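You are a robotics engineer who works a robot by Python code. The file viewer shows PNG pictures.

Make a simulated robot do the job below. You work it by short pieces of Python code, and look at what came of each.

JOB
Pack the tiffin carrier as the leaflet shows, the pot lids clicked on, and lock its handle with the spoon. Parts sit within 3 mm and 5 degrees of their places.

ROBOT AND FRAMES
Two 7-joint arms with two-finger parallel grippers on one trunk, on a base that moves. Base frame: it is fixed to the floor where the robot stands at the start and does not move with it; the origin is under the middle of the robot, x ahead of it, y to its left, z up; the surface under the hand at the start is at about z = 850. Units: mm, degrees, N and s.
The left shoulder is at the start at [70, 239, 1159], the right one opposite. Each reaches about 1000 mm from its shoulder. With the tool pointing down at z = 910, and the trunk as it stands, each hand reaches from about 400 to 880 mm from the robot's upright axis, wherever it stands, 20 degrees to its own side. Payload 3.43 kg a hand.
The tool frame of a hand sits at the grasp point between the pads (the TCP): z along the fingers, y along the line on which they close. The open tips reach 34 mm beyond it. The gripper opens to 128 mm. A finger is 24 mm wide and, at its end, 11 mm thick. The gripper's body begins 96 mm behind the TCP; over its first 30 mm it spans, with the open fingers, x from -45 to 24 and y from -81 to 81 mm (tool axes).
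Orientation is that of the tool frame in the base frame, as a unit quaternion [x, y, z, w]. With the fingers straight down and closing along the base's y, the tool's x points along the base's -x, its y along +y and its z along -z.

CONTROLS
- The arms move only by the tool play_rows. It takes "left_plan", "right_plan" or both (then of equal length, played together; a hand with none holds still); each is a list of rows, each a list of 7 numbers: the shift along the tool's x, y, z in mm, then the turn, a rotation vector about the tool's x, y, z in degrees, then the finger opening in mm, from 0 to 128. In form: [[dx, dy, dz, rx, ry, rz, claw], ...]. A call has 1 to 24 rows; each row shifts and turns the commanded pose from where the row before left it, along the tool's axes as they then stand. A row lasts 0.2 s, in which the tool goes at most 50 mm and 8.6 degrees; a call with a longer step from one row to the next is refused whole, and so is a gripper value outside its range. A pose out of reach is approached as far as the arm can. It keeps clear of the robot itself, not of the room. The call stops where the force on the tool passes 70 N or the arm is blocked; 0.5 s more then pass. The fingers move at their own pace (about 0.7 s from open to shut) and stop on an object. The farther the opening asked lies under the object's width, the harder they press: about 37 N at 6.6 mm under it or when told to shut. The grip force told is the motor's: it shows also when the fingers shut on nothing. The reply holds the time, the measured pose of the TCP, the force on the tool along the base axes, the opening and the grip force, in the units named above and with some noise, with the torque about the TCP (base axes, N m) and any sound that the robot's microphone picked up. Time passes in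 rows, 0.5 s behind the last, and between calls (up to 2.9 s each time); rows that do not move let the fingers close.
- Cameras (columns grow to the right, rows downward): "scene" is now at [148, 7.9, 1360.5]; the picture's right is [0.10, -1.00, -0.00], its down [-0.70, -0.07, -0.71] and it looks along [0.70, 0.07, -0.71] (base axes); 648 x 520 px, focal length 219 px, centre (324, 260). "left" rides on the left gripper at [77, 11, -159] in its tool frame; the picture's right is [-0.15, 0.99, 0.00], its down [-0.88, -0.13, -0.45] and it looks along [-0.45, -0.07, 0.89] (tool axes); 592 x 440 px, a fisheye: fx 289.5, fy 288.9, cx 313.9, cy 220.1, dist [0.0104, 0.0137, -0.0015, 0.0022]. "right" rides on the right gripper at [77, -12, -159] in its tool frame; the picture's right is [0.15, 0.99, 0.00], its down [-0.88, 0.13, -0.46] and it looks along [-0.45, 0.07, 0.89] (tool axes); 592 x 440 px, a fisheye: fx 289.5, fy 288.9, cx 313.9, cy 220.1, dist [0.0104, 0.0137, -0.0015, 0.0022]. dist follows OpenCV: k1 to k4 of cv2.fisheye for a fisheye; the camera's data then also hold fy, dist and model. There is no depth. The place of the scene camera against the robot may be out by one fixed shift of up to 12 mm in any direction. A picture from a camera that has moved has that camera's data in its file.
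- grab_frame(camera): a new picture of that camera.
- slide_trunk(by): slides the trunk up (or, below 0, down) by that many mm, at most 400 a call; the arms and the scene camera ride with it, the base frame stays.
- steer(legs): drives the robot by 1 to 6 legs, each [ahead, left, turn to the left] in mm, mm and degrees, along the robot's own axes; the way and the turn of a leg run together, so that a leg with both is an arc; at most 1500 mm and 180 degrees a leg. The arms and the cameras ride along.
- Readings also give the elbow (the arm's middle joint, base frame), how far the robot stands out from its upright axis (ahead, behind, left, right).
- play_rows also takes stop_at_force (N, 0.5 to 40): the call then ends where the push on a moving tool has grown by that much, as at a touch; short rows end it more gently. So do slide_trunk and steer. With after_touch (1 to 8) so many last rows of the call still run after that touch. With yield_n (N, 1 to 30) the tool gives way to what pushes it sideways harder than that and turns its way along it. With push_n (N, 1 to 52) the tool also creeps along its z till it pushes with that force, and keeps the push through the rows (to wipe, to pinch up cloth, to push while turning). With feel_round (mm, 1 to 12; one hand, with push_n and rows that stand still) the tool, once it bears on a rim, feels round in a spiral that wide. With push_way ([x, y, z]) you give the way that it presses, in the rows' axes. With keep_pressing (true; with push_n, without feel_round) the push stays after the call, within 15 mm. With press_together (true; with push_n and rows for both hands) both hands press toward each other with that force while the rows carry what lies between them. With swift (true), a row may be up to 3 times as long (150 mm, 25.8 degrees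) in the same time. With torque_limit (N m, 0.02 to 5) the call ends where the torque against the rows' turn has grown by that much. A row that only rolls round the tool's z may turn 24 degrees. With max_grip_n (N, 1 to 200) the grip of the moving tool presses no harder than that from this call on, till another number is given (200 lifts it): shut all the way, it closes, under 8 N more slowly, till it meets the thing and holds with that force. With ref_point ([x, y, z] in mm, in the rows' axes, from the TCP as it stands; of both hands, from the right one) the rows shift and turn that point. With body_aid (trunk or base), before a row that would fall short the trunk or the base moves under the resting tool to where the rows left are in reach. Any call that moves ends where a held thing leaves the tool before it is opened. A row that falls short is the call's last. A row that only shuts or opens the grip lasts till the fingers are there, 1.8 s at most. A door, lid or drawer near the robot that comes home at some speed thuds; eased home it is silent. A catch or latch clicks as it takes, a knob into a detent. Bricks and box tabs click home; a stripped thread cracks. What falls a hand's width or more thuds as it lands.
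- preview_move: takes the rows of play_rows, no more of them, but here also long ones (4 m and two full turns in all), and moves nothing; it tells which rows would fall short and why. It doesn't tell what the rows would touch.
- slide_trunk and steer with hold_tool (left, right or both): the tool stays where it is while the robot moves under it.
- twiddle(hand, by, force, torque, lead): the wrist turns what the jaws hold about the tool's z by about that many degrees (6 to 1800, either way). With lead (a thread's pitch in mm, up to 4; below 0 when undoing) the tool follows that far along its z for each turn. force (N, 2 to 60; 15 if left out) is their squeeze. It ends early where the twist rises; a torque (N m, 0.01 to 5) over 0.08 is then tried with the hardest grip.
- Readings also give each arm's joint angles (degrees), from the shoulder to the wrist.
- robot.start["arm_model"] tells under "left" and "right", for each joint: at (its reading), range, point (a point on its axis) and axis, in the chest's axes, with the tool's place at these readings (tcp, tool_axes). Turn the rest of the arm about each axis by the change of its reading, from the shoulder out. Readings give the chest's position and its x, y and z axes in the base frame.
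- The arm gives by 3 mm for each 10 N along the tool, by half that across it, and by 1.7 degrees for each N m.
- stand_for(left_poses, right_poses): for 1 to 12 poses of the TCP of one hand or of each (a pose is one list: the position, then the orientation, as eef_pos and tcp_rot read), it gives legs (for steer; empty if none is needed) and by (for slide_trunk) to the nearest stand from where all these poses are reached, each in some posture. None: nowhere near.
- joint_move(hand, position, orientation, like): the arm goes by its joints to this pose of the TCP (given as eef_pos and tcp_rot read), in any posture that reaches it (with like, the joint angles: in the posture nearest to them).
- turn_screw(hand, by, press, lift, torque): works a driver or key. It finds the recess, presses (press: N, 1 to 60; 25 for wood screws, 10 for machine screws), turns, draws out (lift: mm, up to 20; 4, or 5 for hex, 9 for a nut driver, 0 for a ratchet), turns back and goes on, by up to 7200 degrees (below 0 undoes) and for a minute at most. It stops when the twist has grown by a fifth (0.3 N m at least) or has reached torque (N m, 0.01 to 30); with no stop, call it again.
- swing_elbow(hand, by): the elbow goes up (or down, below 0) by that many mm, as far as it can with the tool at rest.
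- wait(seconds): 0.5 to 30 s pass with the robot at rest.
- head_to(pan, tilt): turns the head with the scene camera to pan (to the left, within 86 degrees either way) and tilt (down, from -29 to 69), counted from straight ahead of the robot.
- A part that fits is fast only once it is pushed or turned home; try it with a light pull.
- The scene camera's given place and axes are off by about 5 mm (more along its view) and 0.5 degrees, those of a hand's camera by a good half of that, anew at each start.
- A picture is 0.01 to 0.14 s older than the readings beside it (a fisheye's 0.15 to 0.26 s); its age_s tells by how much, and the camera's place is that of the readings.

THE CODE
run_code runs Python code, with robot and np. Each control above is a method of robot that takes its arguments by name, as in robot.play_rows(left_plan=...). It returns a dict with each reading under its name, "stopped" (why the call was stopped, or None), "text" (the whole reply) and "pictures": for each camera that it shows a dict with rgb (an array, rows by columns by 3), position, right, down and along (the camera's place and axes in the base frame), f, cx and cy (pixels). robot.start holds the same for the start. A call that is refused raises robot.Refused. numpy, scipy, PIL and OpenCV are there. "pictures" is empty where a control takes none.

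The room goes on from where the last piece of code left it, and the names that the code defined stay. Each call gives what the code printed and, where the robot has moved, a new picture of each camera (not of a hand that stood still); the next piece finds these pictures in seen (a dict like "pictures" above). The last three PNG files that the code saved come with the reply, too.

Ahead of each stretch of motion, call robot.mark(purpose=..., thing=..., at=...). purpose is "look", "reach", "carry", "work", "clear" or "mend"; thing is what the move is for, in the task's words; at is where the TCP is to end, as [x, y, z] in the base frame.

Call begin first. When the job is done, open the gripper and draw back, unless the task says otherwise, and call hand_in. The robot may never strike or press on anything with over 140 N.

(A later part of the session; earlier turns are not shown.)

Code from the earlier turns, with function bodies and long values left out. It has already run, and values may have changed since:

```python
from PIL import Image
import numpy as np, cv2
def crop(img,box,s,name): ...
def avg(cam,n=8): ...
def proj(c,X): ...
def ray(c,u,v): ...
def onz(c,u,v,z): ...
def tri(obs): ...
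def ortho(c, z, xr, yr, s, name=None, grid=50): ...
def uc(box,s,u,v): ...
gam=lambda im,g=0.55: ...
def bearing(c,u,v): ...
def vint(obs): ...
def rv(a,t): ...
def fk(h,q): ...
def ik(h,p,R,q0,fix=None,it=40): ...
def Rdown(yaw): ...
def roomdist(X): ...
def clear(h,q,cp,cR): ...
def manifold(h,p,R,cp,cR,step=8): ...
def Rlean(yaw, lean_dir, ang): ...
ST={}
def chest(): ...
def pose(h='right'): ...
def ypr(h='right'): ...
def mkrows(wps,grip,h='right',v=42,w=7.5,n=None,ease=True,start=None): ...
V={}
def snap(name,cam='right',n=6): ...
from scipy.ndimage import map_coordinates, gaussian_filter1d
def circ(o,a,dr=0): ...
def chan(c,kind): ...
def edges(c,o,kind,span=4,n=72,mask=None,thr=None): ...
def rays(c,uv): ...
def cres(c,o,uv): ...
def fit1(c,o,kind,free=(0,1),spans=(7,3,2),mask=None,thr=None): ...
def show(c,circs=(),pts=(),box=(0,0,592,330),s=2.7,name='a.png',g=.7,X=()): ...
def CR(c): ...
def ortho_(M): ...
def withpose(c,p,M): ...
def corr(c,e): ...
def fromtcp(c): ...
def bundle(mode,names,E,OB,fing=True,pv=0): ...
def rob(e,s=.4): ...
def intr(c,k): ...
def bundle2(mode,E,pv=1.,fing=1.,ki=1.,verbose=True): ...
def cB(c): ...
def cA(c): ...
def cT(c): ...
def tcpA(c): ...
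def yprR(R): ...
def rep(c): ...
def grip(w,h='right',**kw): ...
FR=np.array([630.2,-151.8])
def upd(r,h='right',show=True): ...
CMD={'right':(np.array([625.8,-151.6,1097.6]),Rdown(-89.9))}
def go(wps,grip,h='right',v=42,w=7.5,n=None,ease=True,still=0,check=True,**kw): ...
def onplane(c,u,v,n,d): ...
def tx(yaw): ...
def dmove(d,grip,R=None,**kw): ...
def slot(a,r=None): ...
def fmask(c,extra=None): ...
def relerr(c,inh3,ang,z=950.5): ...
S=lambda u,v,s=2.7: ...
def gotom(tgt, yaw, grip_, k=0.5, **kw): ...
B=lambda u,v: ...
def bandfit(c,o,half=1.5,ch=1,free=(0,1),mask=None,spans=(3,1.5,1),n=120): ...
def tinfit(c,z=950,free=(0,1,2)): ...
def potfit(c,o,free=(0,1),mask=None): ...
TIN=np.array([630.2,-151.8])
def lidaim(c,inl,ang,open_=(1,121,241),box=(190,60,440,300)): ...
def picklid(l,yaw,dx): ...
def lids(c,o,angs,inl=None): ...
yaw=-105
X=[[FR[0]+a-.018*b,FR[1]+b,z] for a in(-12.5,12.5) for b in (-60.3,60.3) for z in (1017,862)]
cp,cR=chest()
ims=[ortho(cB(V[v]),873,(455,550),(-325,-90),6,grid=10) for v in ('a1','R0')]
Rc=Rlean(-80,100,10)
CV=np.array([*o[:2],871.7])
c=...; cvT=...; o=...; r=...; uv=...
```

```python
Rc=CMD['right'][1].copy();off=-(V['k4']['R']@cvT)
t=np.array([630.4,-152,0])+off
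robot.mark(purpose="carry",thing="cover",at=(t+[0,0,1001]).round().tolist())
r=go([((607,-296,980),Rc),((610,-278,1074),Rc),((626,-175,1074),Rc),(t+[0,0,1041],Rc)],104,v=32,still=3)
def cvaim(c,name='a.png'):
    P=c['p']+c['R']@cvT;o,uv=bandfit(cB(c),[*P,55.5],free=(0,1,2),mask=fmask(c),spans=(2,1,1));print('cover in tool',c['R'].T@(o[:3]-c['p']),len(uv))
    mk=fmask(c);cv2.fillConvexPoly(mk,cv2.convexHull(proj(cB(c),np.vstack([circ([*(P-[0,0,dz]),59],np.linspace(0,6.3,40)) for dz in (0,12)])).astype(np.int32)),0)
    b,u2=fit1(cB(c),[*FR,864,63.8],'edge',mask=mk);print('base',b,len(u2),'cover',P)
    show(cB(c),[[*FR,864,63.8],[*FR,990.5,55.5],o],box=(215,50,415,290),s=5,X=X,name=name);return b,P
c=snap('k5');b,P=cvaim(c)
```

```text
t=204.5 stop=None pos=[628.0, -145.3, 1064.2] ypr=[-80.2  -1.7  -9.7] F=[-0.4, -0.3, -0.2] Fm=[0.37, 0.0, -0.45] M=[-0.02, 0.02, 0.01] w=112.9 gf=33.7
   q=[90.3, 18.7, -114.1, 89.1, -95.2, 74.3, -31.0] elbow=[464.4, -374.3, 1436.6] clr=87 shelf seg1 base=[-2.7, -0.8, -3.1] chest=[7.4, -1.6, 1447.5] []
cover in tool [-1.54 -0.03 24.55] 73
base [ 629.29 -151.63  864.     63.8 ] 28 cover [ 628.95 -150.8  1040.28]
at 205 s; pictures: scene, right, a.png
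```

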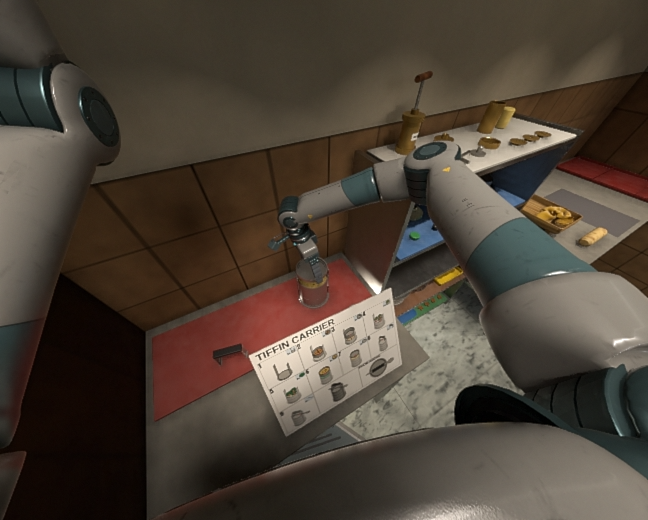

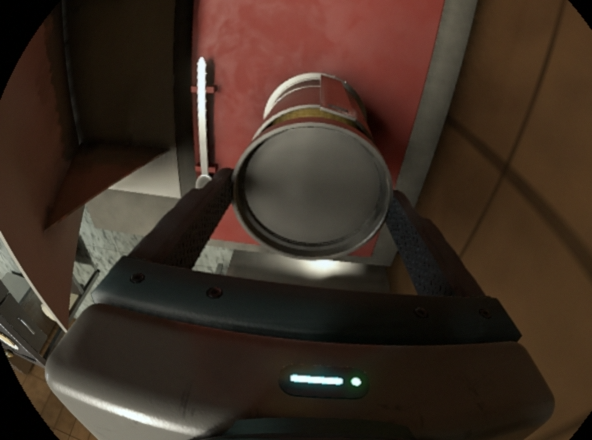

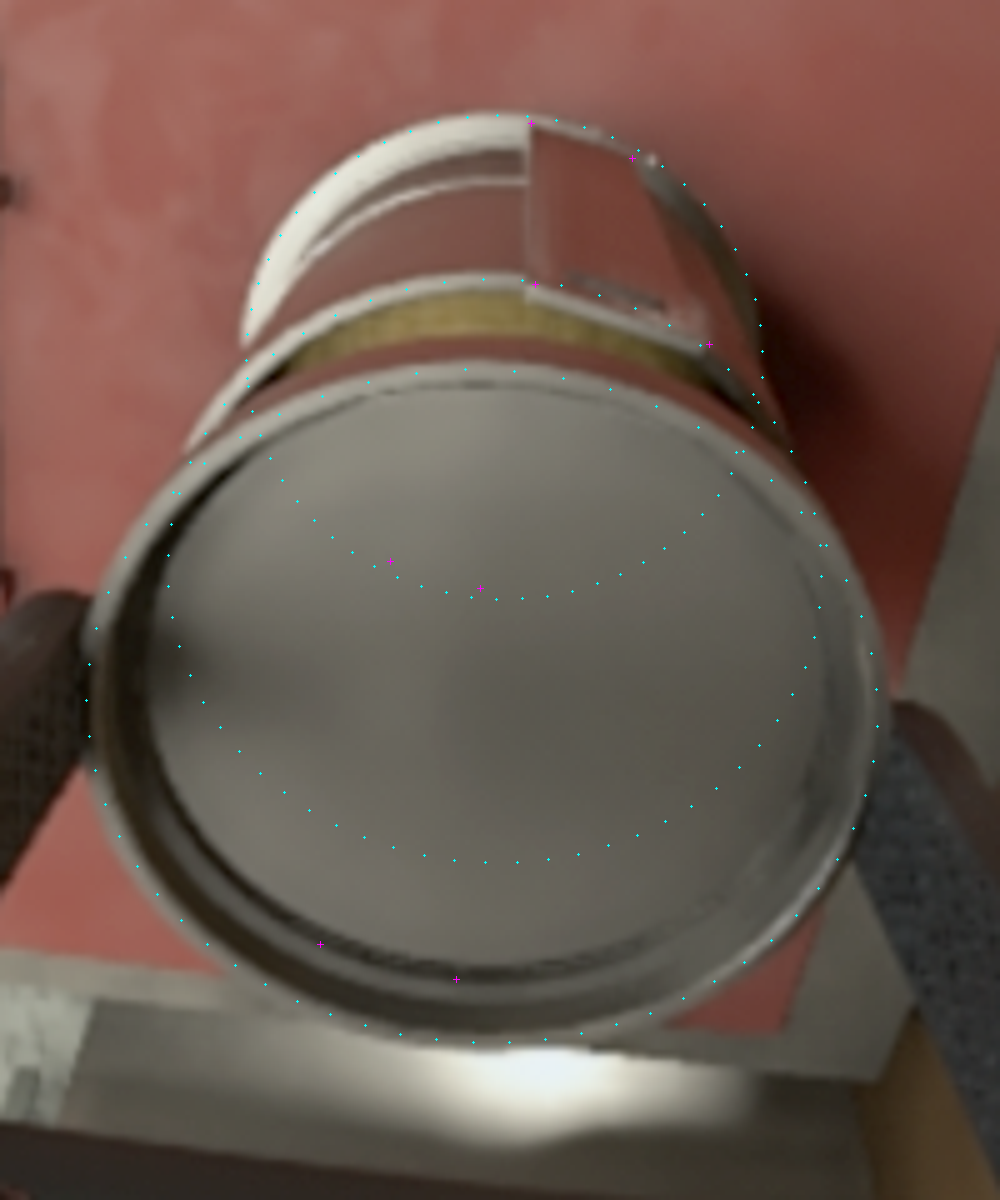

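```python
print(CMD['right'][0]-pose()[0])
d=b[:2]+[.4,-.1]-P[:2]-0.5*(CMD['right'][0]-pose()[0])[:2];p=CMD['right'][0]
r=go([(p+[*d,-4],Rc),(p+[*d,-28],Rc)],104,v=3.5,still=2,stop_at_force=2.5)
c=snap('k6');b,P=cvaim(c);e=b[:2]+[.4,-.1]-P[:2];print(e)
if not r['stopped'] and np.linalg.norm(e)<3:
    p=CMD['right'][0];d=.6*e
    r=go([(p+[*d,-3],Rc),(p+[*d,-19],Rc)],104,v=2,stop_at_force=5)
    c=snap('k7');b,P=cvaim(c,'b.png')
```

```text
[ 1.08 -0.9   0.54]
t=206.9 stop=None pos=[628.8, -146.6, 1036.5] ypr=[-80.2  -1.7  -9.7] F=[0.9, -0.3, -0.5] Fm=[0.13, 0.12, -1.14] M=[0.01, 0.01, -0.04] w=112.9 gf=33.8
   q=[87.8, 18.0, -114.9, 87.1, -96.9, 72.7, -31.3] elbow=[465.6, -369.1, 1421.2] clr=79 shelf seg1 base=[-2.6, -0.8, -3.1] chest=[7.6, -1.3, 1447.5] []
cover in tool [-1.61 -0.08 24.47] 83
base [ 629.2  -152.17  864.     63.8 ] 28 cover [ 629.75 -152.1  1012.58]
[-0.15 -0.17]
t=209.1 stop=stopped in row 8 (right hand): the force on the tool changed by as much as was asked; the  pos=[630.5, -147.0, 1026.0] ypr=[-80.1  -1.9  -9.7] F=[-0.1, -0.1, -0.6] Fm=None M=[0.07, -0.13, 0.01] w=112.9 gf=33.6
   q=[86.9, 17.9, -115.2, 86.6, -97.8, 72.0, -31.2] elbow=[467.3, -371.5, 1410.7] clr=76 shelf seg1 base=[-2.7, -0.8, -3.1] chest=[7.3, -1.4, 1447.5] []
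cover in tool [-1.51 -0.04 24.41] 89
base [ 631.09 -152.18  864.     63.8 ] 28 cover [ 631.52 -152.5  1002.08]
at 209 s; pictures: scene, right, a.png, b.png
```

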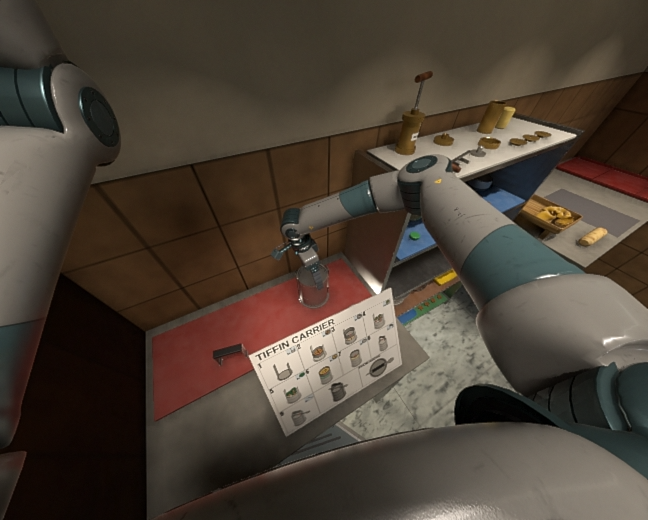

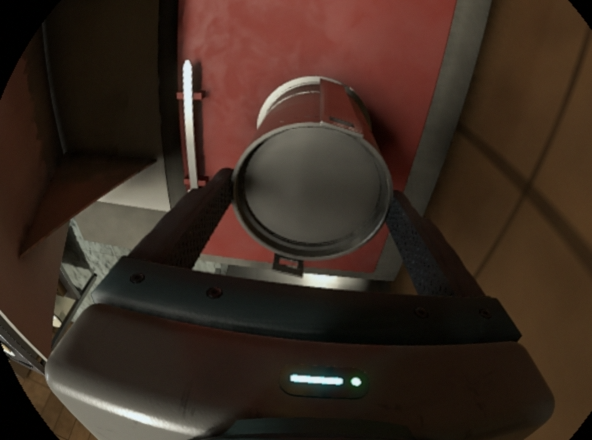

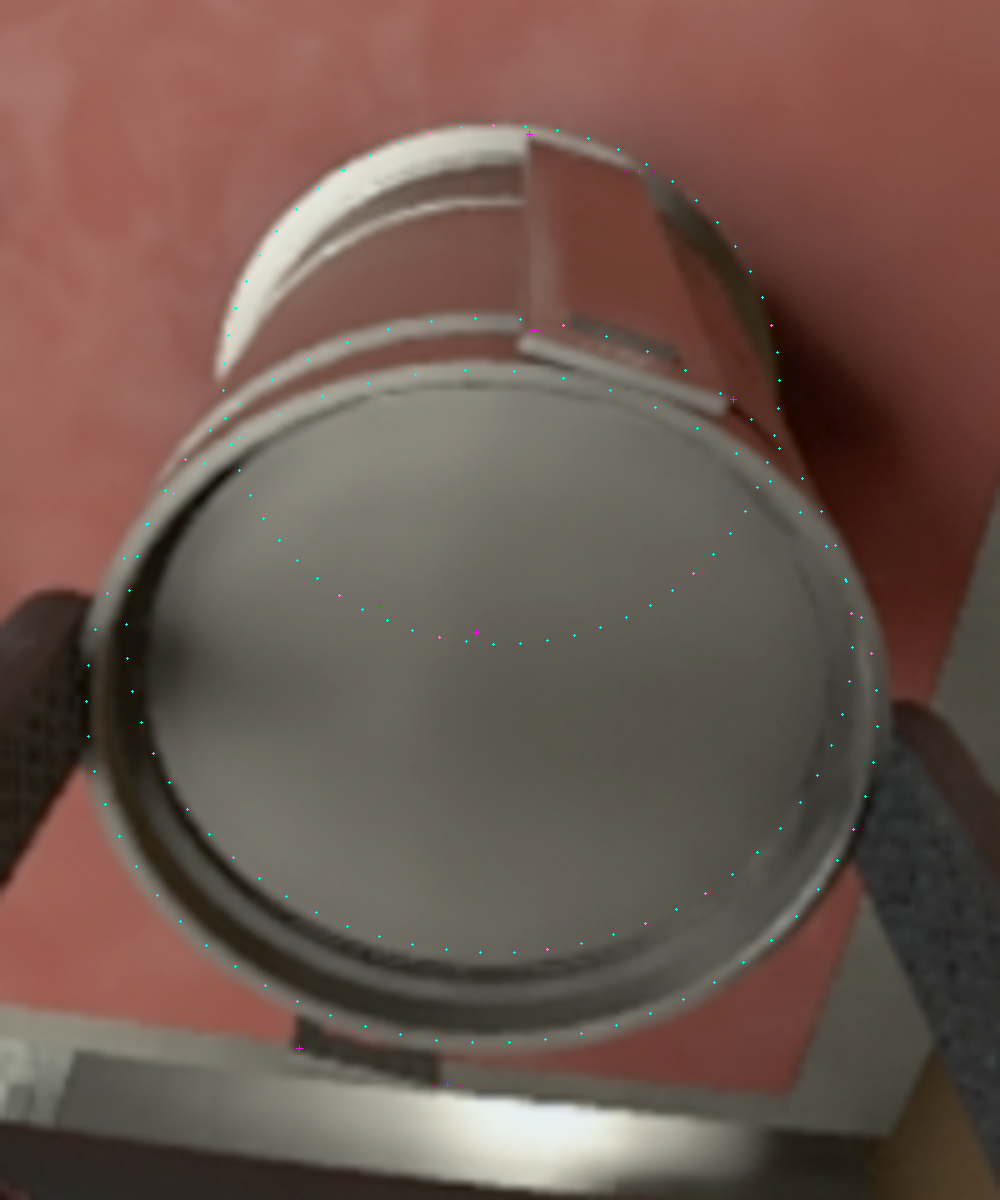

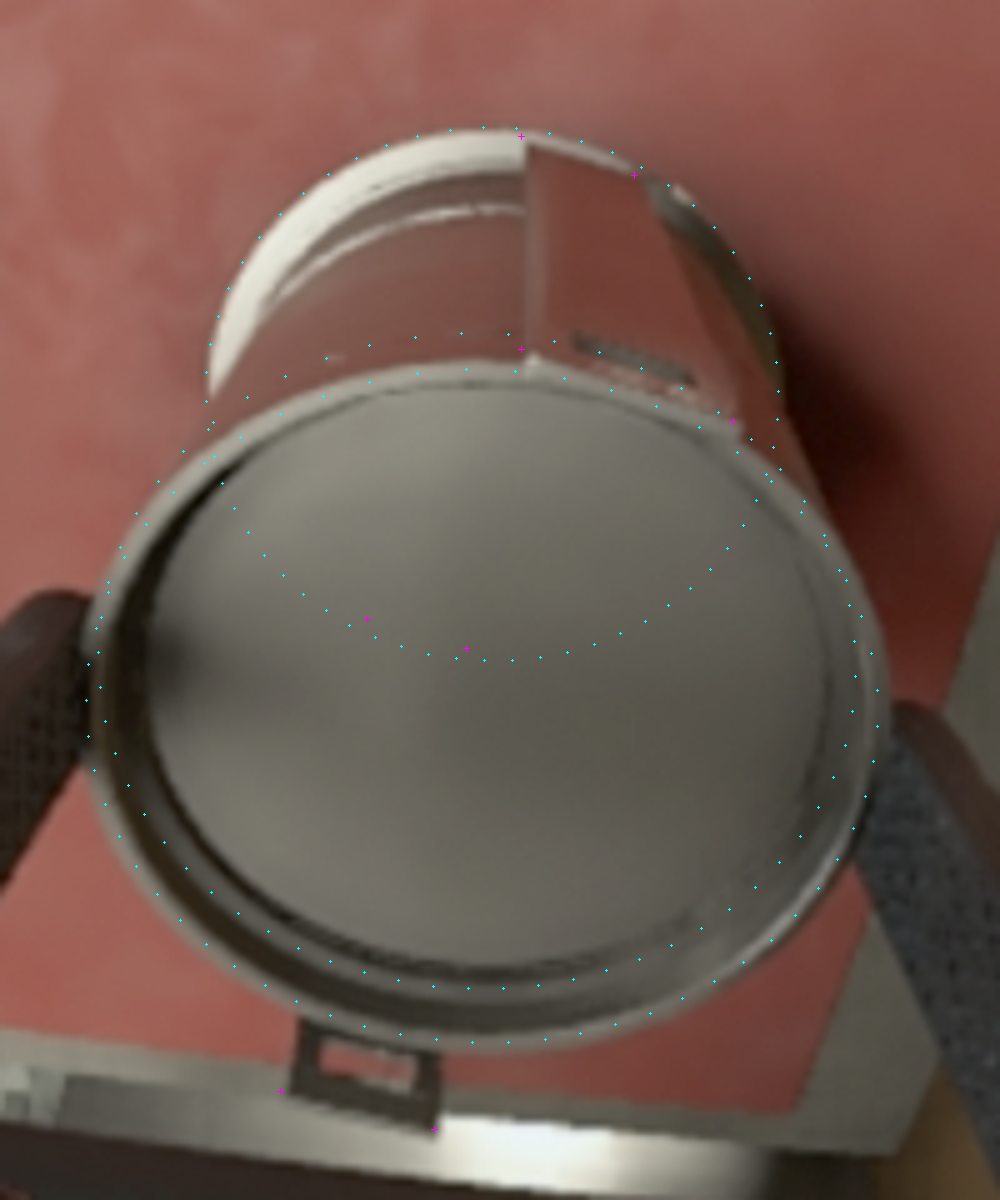

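```python
robot.mark(purpose="clear",thing="cover",at=[628,-140,1065])
r=grip(128)
robot.mark(purpose="reach",thing="handle",at=[472,180,930])
r=go([((629,-143,1056),Rc),((622,-110,1068),Rlean(-84,100,4))],128,v=26,still=2)
c=snap('l1');o,uv=bandfit(cB(c),[*TIN,1002,55.5],free=(0,1,2),mask=fmask(c));print('cover',o,len(uv),fit1(cB(c),[*FR,864,63.8],'edge',mask=fmask(c))[0])
show(cB(c),[o],box=(230,100,420,290),s=6,X=X)
im=[show(cB(V['e2']),box=(25,150,170,250),s=6,name=None,g=.5),show(cB(V['j1']),box=(55,0,200,100),s=6,name=None,g=.5)]
Image.fromarray(np.hstack(im)).save('b.png')
im=[show(cB(V['b1']),box=(125,120,225,220),s=8,name=None,g=.5),show(cB(V['e1']),box=(300,20,400,120),s=8,name=None,g=.5)]
Image.fromarray(np.hstack(im)).save('c.png')
```

```text
t=209.7 stop=None pos=[630.0, -146.8, 1025.9] ypr=[-80.1  -1.8  -9.6] F=[0.3, 0.8, -0.2] Fm=[-0.67, -0.33, 0.06] M=[0.02, 0.01, 0.03] w=127.9 gf=0.1
   q=[86.9, 18.0, -115.1, 86.7, -97.8, 72.0, -31.1] elbow=[467.3, -371.5, 1410.7] clr=76 shelf seg1 base=[-2.6, -0.8, -3.1] chest=[7.6, -1.3, 1447.5] []
t=210.8 stop=None pos=[620.7, -110.3, 1068.2] ypr=[-84.1  -0.9  -4.2] F=[0.1, -0.4, -0.2] Fm=[0.26, 0.55, 0.27] M=[-0.03, 0.02, -0.01] w=127.9 gf=0.0
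   q=[88.9, 18.3, -110.7, 89.5, -93.5, 72.6, -26.6] elbow=[467.7, -371.3, 1428.2] clr=87 shelf seg1 base=[-2.6, -0.8, -3.1] chest=[7.6, -1.1, 1447.5] []
cover [ 629.92 -151.34 1000.29   55.5 ] 115 [ 630.14 -149.83  864.     63.8 ]
at 211 s; pictures: scene, right, a.png, b.png, c.png
```

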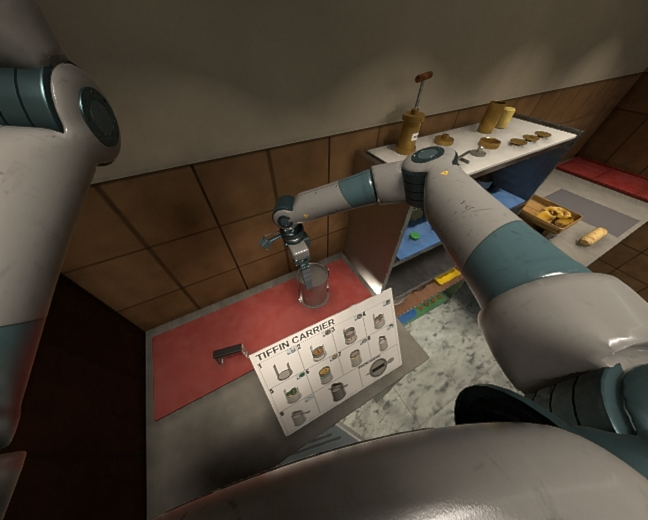

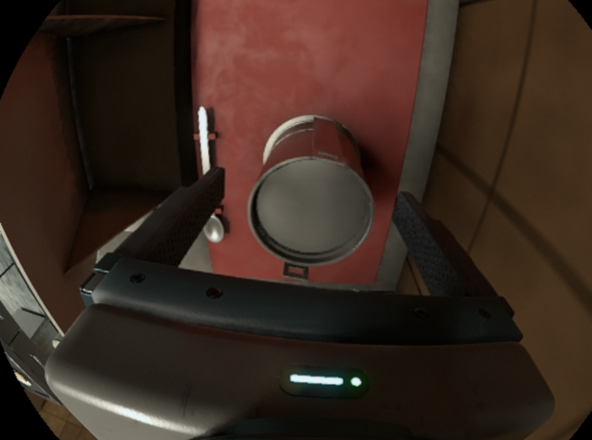

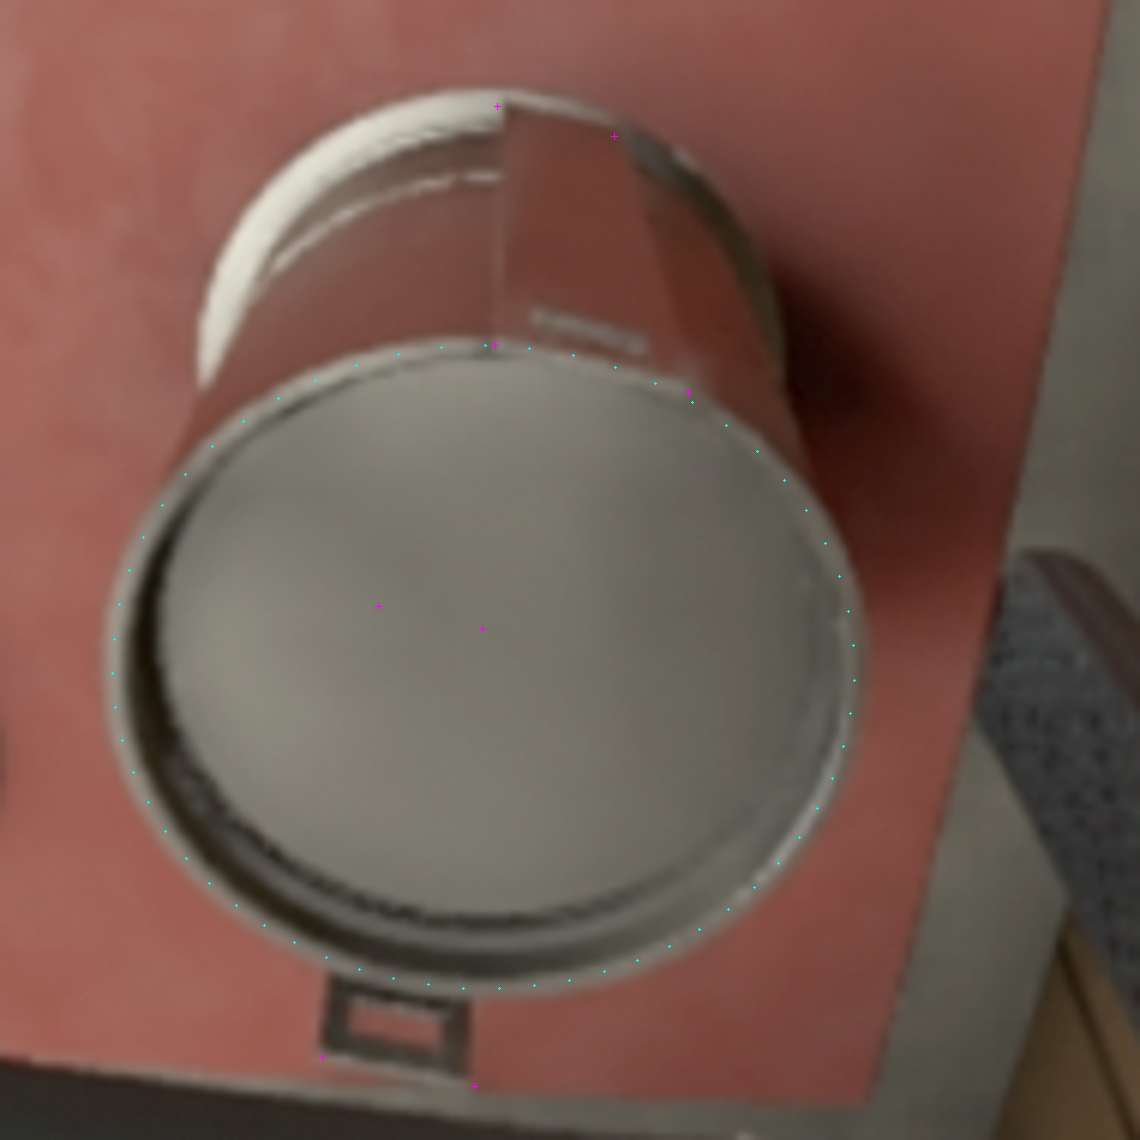

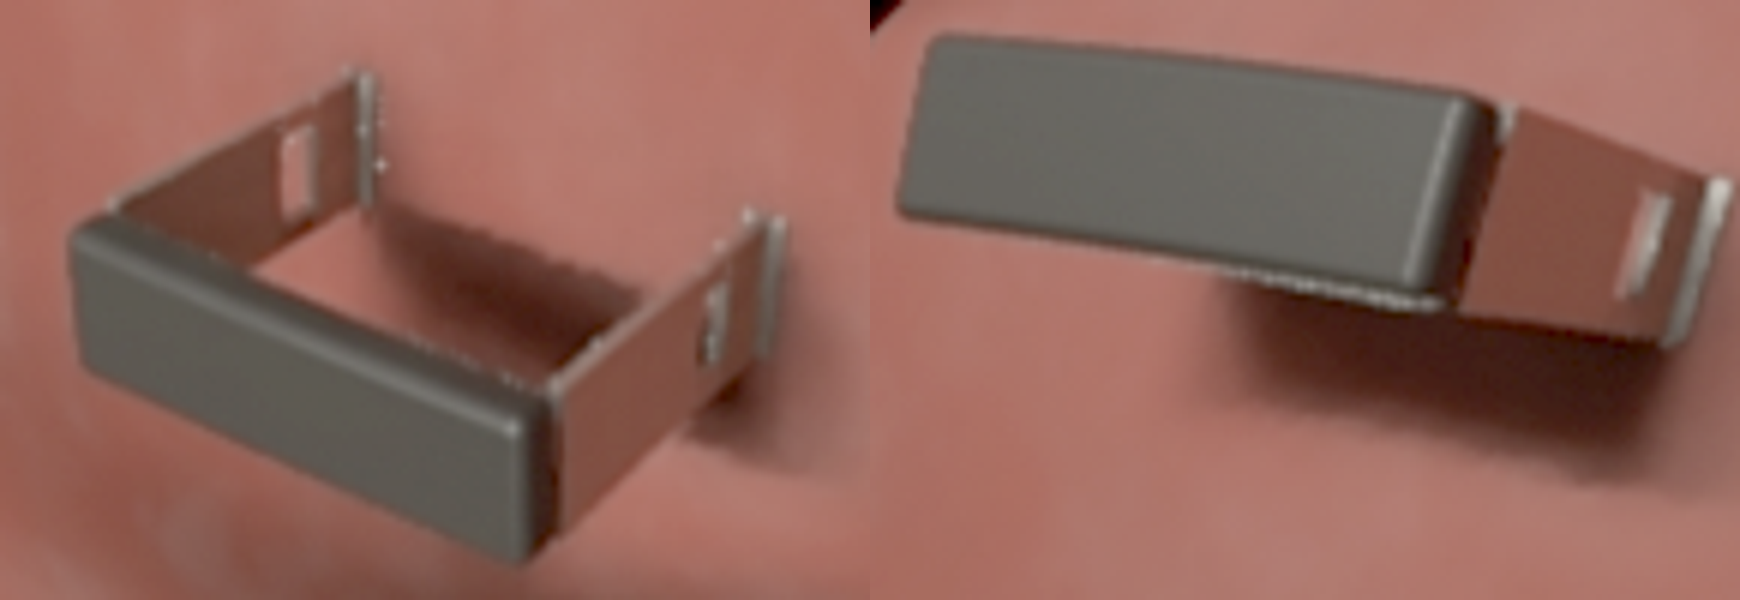

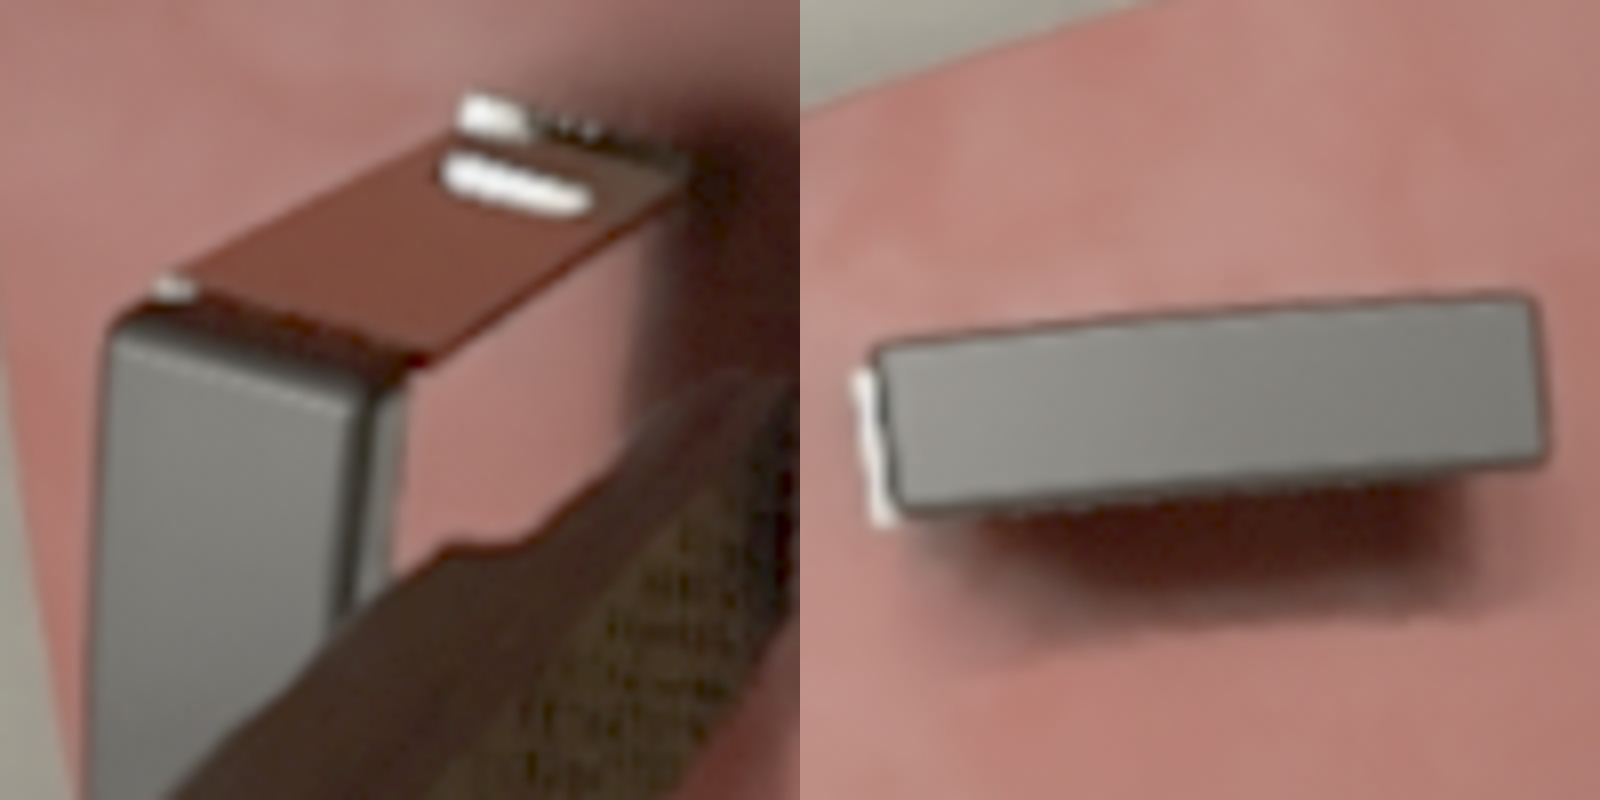

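```python
e2=lambda u,v:(cB(V['e2']),*uc((25,150),6,u,v));j1=lambda u,v:(cB(V['j1']),*uc((55,0),6,u-870,v));b1=lambda u,v:(cB(V['b1']),*uc((125,120),8,u,v));e1=lambda u,v:(cB(V['e1']),*uc((300,20),8,u-800,v))
print('top near right',tri([e2(70,236),j1(932,33),e1(872,346)]))
print('top far right',tri([e2(82,374),j1(897,215),e1(897,515)]))
print('top near left',tri([e2(522,425),j1(1467,92),e1(1533,292),b1(108,330)]))
print('top far left',tri([e2(527,570),j1(1420,295),e1(1549,463),b1(355,408)]))
print('foot left near',tri([e2(787,217),j1(1733,180),b1(465,93)]))
print('foot left far',tri([e2(773,356),j1(1682,345),b1(692,156)]))
for p in [(700,300),(700,368),(728,285),(724,352)]: print('leg slot',onplane(*e2(*p),[0,1,0],226))
for p in [(1642,187),(1617,297),(1674,196),(1643,298)]: print('leg slot',onplane(*j1(*p),[0,1,0],226))
for p in [(279,132),(283,222),(317,122),(316,208)]: print('leg slot R',onplane(*e2(*p),[0,1,0],139))
for p in [(355,998),(350,1036),(447,1014),(442,1052),(321,1050),(466,1076)]: print('upr R',onplane(cB(V['l1']),*uc((230,100),6,*p),[0,1,0],-210.4))
for p in [(322,1036),(318,1075),(419,1058),(415,1097),(291,1094),(438,1134)]: print('upr R k7',onplane(cB(V['k7']),*uc((215,50),5,*p),[0,1,0],-211.6))
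for p in [(866,655),(866,675),(933,661),(936,680),(846,688),(951,697)]: print('upr L c1',onplane(cB(V['c1']),*S(*p),[0,1,0],-90.4))
cp,cR=chest()
for ln in (0,10):
  print([(int(a[0][1]),int(a[0][2]),int(a[1]),a[2][:2]) for a in manifold('right',(472,180,934),Rlean(-92,90,ln),cp,cR,12)])
```

```text
top near right (array([460.5, 137.3, 927.9]), [array([ 1.3, -0.8]), array([-2. ,  0.2]), array([0.4, 0. ])])
top far right (array([483.6, 136.8, 928.3]), [array([ 1.7, -0.5]), array([-2.2, -0.3]), array([0.3, 0.2])])
top near left (array([462.4, 224.1, 930.1]), [array([ 0.1, -0.1]), array([-1.8, -1.3]), array([ 0.5, -0.4]), array([ 2.3, -0.9])])
top far left (array([485.2, 223.8, 930.4]), [array([-0.2, -0.1]), array([-2.9, -1.7]), array([ 0.7, -0.9]), array([ 4. , -2.1])])
foot left near (array([460.8, 228.4, 860.4]), [array([0.6, 0.6]), array([-1.2, -2.1]), array([ 1.6, -0.7])])
foot left far (array([486.2, 227.6, 860.7]), [array([0.2, 0.4]), array([-1.2, -1.9]), array([ 1.8, -1.2])])
leg slot [464.49 226.   885.23]
leg slot [476.7  226.   884.15]
leg slot [465.99 226.   876.26]
leg slot [477.79 226.   876.26]
leg slot [467.14 226.   880.78]
leg slot [482.5  226.   879.52]
leg slot [466.87 226.   869.97]
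leg slot [481.94 226.   871.17]
leg slot R [461.03 139.   883.26]
leg slot R [477.27 139.   883.14]
leg slot R [462.77 139.   873.44]
leg slot R [478.29 139.   874.31]
upr R [ 622.9  -210.4  1002.99]
upr R [ 622.72 -210.4  1012.53]
upr R [ 638.53 -210.4  1002.46]
upr R [ 637.93 -210.4  1012.09]
upr R [ 618.33 -210.4  1017.18]
upr R [ 642.01 -210.4  1016.74]
upr R k7 [ 623.98 -211.6  1003.33]
upr R k7 [ 624.27 -211.6  1012.08]
upr R k7 [ 640.35 -211.6  1002.79]
upr R k7 [ 640.2  -211.6  1011.67]
upr R k7 [ 620.54 -211.6  1017.48]
upr R k7 [ 644.34 -211.6  1018.36]
upr L c1 [ 621.37  -90.4  1005.14]
upr L c1 [ 621.15  -90.4  1013.78]
upr L c1 [ 637.46  -90.4  1004.1 ]
upr L c1 [ 637.33  -90.4  1012.34]
upr L c1 [ 616.62  -90.4  1019.99]
upr L c1 [ 640.1   -90.4  1018.65]
[(-16, -60, -49, 'le'), (-12, -72, -28, 'le'), (-11, -84, 5, 'le'), (-11, -96, 49, 'le'), (-12, -108, 73, 'le'), (-16, -120, 83, 'le'), (-21, -132, 86, 'le')]
[(-18, -72, -20, 'le'), (-17, -84, 10, 'le'), (-17, -96, 49, 'le'), (-18, -108, 77, 'le'), (-22, -120, 91, 'le')]
at 211 s; pictures: none, as the robot has not moved
```

```python
yaw=-91.2
r=go([((590,-30,1068),-87),((485,160,1010),-91),((473,180.5,978),yaw)],50,v=36,still=2)
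c=snap('m1')
def handle_pts(x,y,ztop,a):
    Rz=rv([0,0,1],np.radians(a))
    return np.array([np.array([x,y,ztop])+Rz@[sx*12,sy*l,dz] for sx in(-1,1) for sy in(-1,1) for l,dz in((44,0),(48,-67))])
show(cB(c),box=(230,90,400,290),s=5.5,X=handle_pts(473,180.5,928,-1.2),g=.5)
ortho(cB(c),928,(445,500),(125,240),10,'b.png',grid=10);
```

```text
t=214.2 stop=None pos=[473.2, 180.5, 978.5] ypr=[-91.    0.3  -0.3] F=[-0.1, 0.5, 0.3] Fm=[-0.16, 0.04, -0.21] M=[-0.01, 0.02, 0.0] w=49.8 gf=0.1
   q=[76.6, -13.7, -111.9, 79.0, -99.8, 69.8, 4.7] elbow=[457.6, -133.6, 1342.2] clr=87 leaflet seg3 base=[-2.6, -0.8, -3.1] chest=[6.3, 1.0, 1444.9] []
at 214 s; pictures: scene, right, a.png, b.png
```

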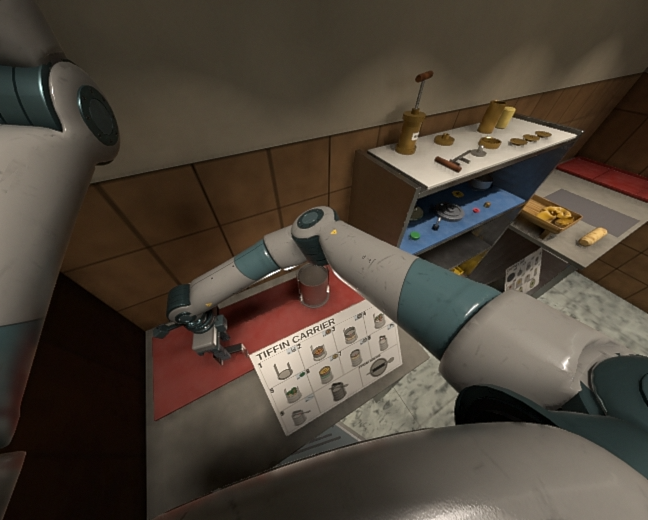

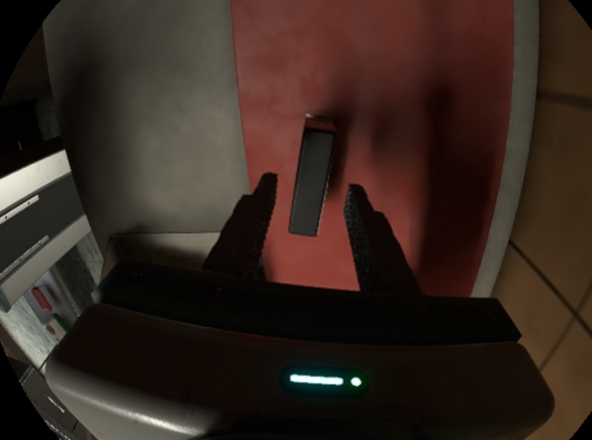

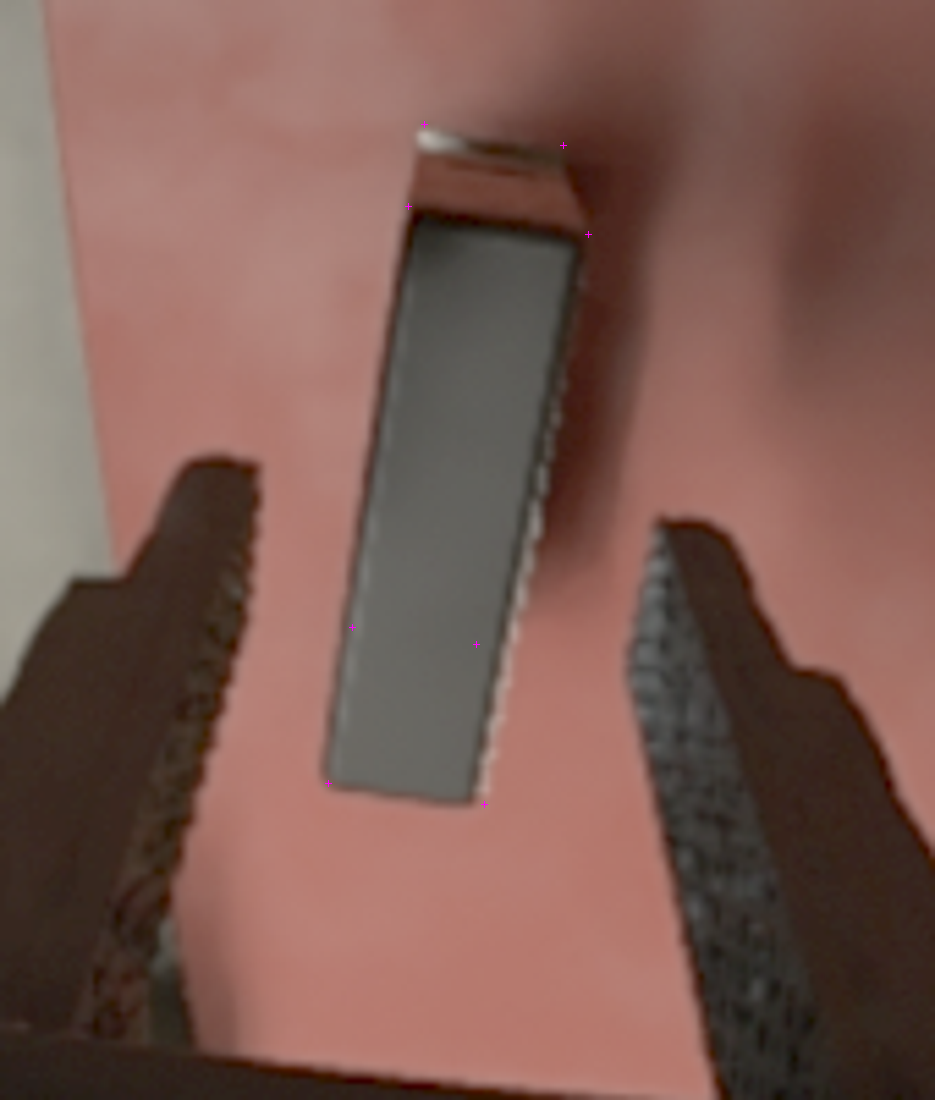

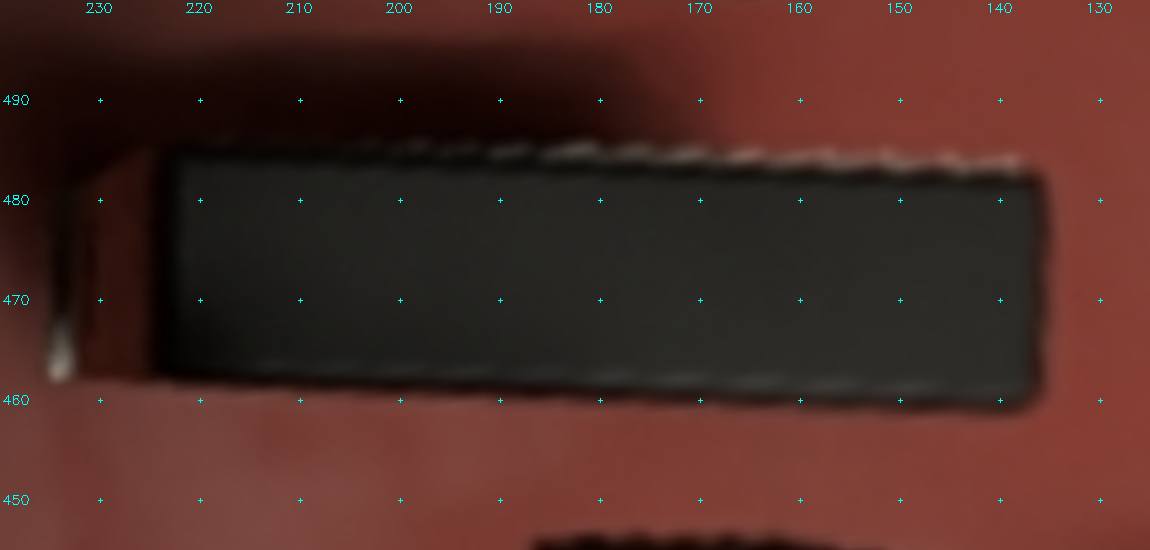

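```python
yaw=-91.9
r=gotom((472.5,179.6,945),yaw,50,v=13)
r=grip(15,max_grip_n=25);assert 20<ST['right_grip_width']<27
c=snap('m2');zp=c['p'][2]
def barfit(c,zt):
    # bar ends in the tool frame, from a top view at the bar's top
    cc=cT(c);xs=np.arange(-60,60,.1);out=[]
    pr=np.mean([map_coordinates(c['rgb'][...,0].astype(float)-c['rgb'][...,1],proj(cc,np.c_[xs,np.full(len(xs),y),np.full(len(xs),zt)])[:,::-1].T,order=1) for y in range(-6,7)],0)
    g=gaussian_filter1d(pr,5,order=1);a=xs[np.argmin(np.where((xs>-50)&(xs<-38),g,0))];b=xs[np.argmax(np.where((xs>38)&(xs<49),g,0))]
    return a,b
a,b=barfit(c,zp-928);print(a,b,(a+b)/2);hT=np.array([(a+b)/2-.3,0,zp-861.5])
yaw=-89;t=np.array([630,-151.9,0])-Rdown(yaw)@np.r_[hT[:2],0]
robot.mark(purpose="carry",thing="handle",at=(t+[0,0,1074]).round().tolist())
p=CMD['right'][0]
r=go([(p+[4,-8,60],-91.5),((570,-50,1116),-89.5),(t+[-3,6,1115],yaw),(t+[0,0,1094],yaw)],15,v=34,still=3)
c=snap('m3')
def haim(c,name='a.png'):
    mk=fmask(c);cv2.fillConvexPoly(mk,cv2.convexHull(proj(cT(c),[[x,y,z] for x in(-50,50) for y in(-14,14) for z in (15,85)]).astype(np.int32)),0)
    o,uv=bandfit(cB(c),[*TIN,1001.5,55.5],free=(0,1,2),mask=mk);P=c['p']+c['R']@hT
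    print('cover',o,len(uv),'feet',P,'err',o[:2]-P[:2])
    XX=[[o[0]+a-.018*b,o[1]+b,o[2]+16] for a in(-12,12) for b in (-60.3,60.3)]
    show(cB(c),[o],box=(230,70,400,290),s=5,X=XX,name=name);return o,P
o,P=haim(c)
```

```text
t=215.4 stop=None pos=[472.4, 179.6, 944.6] ypr=[-91.8   0.4  -0.1] F=[0.2, 0.4, -0.4] Fm=None M=[0.0, -0.02, 0.0] w=49.8 gf=0.0
   q=[73.4, -14.2, -113.8, 75.9, -101.8, 67.7, 4.4] elbow=[453.1, -130.2, 1317.4] clr=86 leaflet seg2 base=[-2.6, -0.8, -3.1] chest=[6.3, 1.0, 1444.9] []
t=217.1 stop=None pos=[472.4, 179.6, 944.5] ypr=[-91.6   0.2   0. ] F=[-0.1, -0.7, -0.2] Fm=[-0.05, 0.29, 0.1] M=[0.0, 0.02, -0.01] w=23.7 gf=21.6
   q=[73.5, -14.2, -113.8, 76.1, -102.0, 67.6, 4.6] elbow=[453.1, -130.2, 1317.4] clr=86 leaflet seg3 base=[-2.7, -0.8, -3.1] chest=[6.4, 1.1, 1444.9] []
-43.59999999999977 46.000000000001506 1.2000000000008697
t=221.6 stop=None pos=[629.8, -151.4, 1094.1] ypr=[-89.   -0.1   0.1] F=[-0.4, 0.7, -0.7] Fm=[-0.11, -0.12, -0.53] M=[-0.01, 0.0, 0.01] w=23.7 gf=21.5
   q=[89.6, 25.4, -107.7, 91.3, -91.1, 72.1, -27.9] elbow=[445.7, -420.6, 1435.5] clr=66 shelf seg1 base=[-2.6, -0.8, -3.1] chest=[6.6, -1.6, 1447.6] []
cover [ 630.68 -150.08 1000.8    55.5 ] 80 feet [ 629.9  -150.38 1011.1 ] err [0.78 0.31]
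at 222 s; pictures: scene, right, a.png
```

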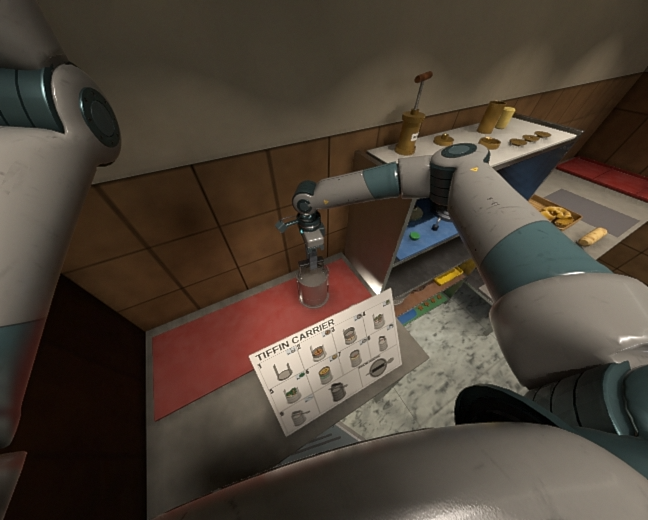

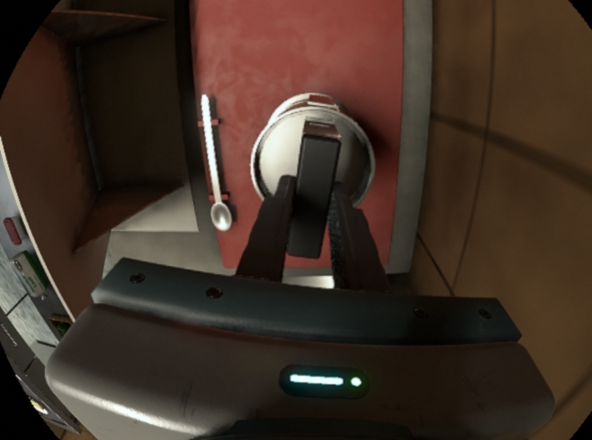

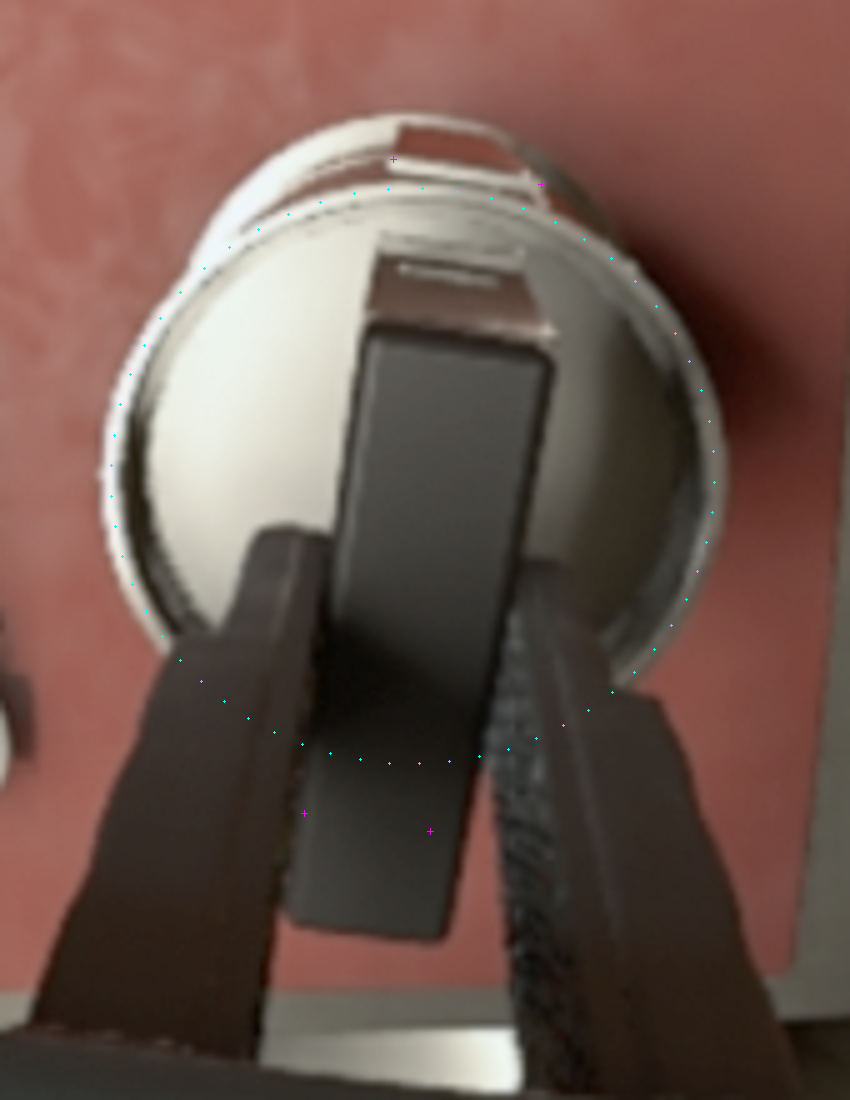

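```python
print(CMD['right'][0]-pose()[0])
d=np.array([.3,.6])-0.5*(CMD['right'][0]-pose()[0])[:2];p=CMD['right'][0]
r=go([(p+[*d,-5],yaw),(p+[*d,-28],yaw)],15,v=2.5,stop_at_force=3.5)
c=snap('m4');o,P=haim(c)
```

```text
[ 0.16 -1.05 -0.07]
t=223.9 stop=stopped in row 9 (right hand): the force on the tool changed by as much as was asked; the  pos=[630.5, -150.4, 1076.9] ypr=[-89.2  -0.1   0.1] F=[0.1, -0.4, 0.9] Fm=None M=[0.02, 0.01, -0.01] w=23.7 gf=21.7
   q=[88.1, 25.0, -108.0, 90.2, -92.1, 71.0, -28.2] elbow=[447.5, -416.7, 1425.3] clr=59 shelf seg1 base=[-2.6, -0.8, -3.1] chest=[6.7, -1.6, 1447.6] []
cover [ 630.27 -151.15 1000.45   55.5 ] 78 feet [ 630.6  -149.38  993.9 ] err [-0.33 -1.77]
at 224 s; pictures: scene, right, a.png
```

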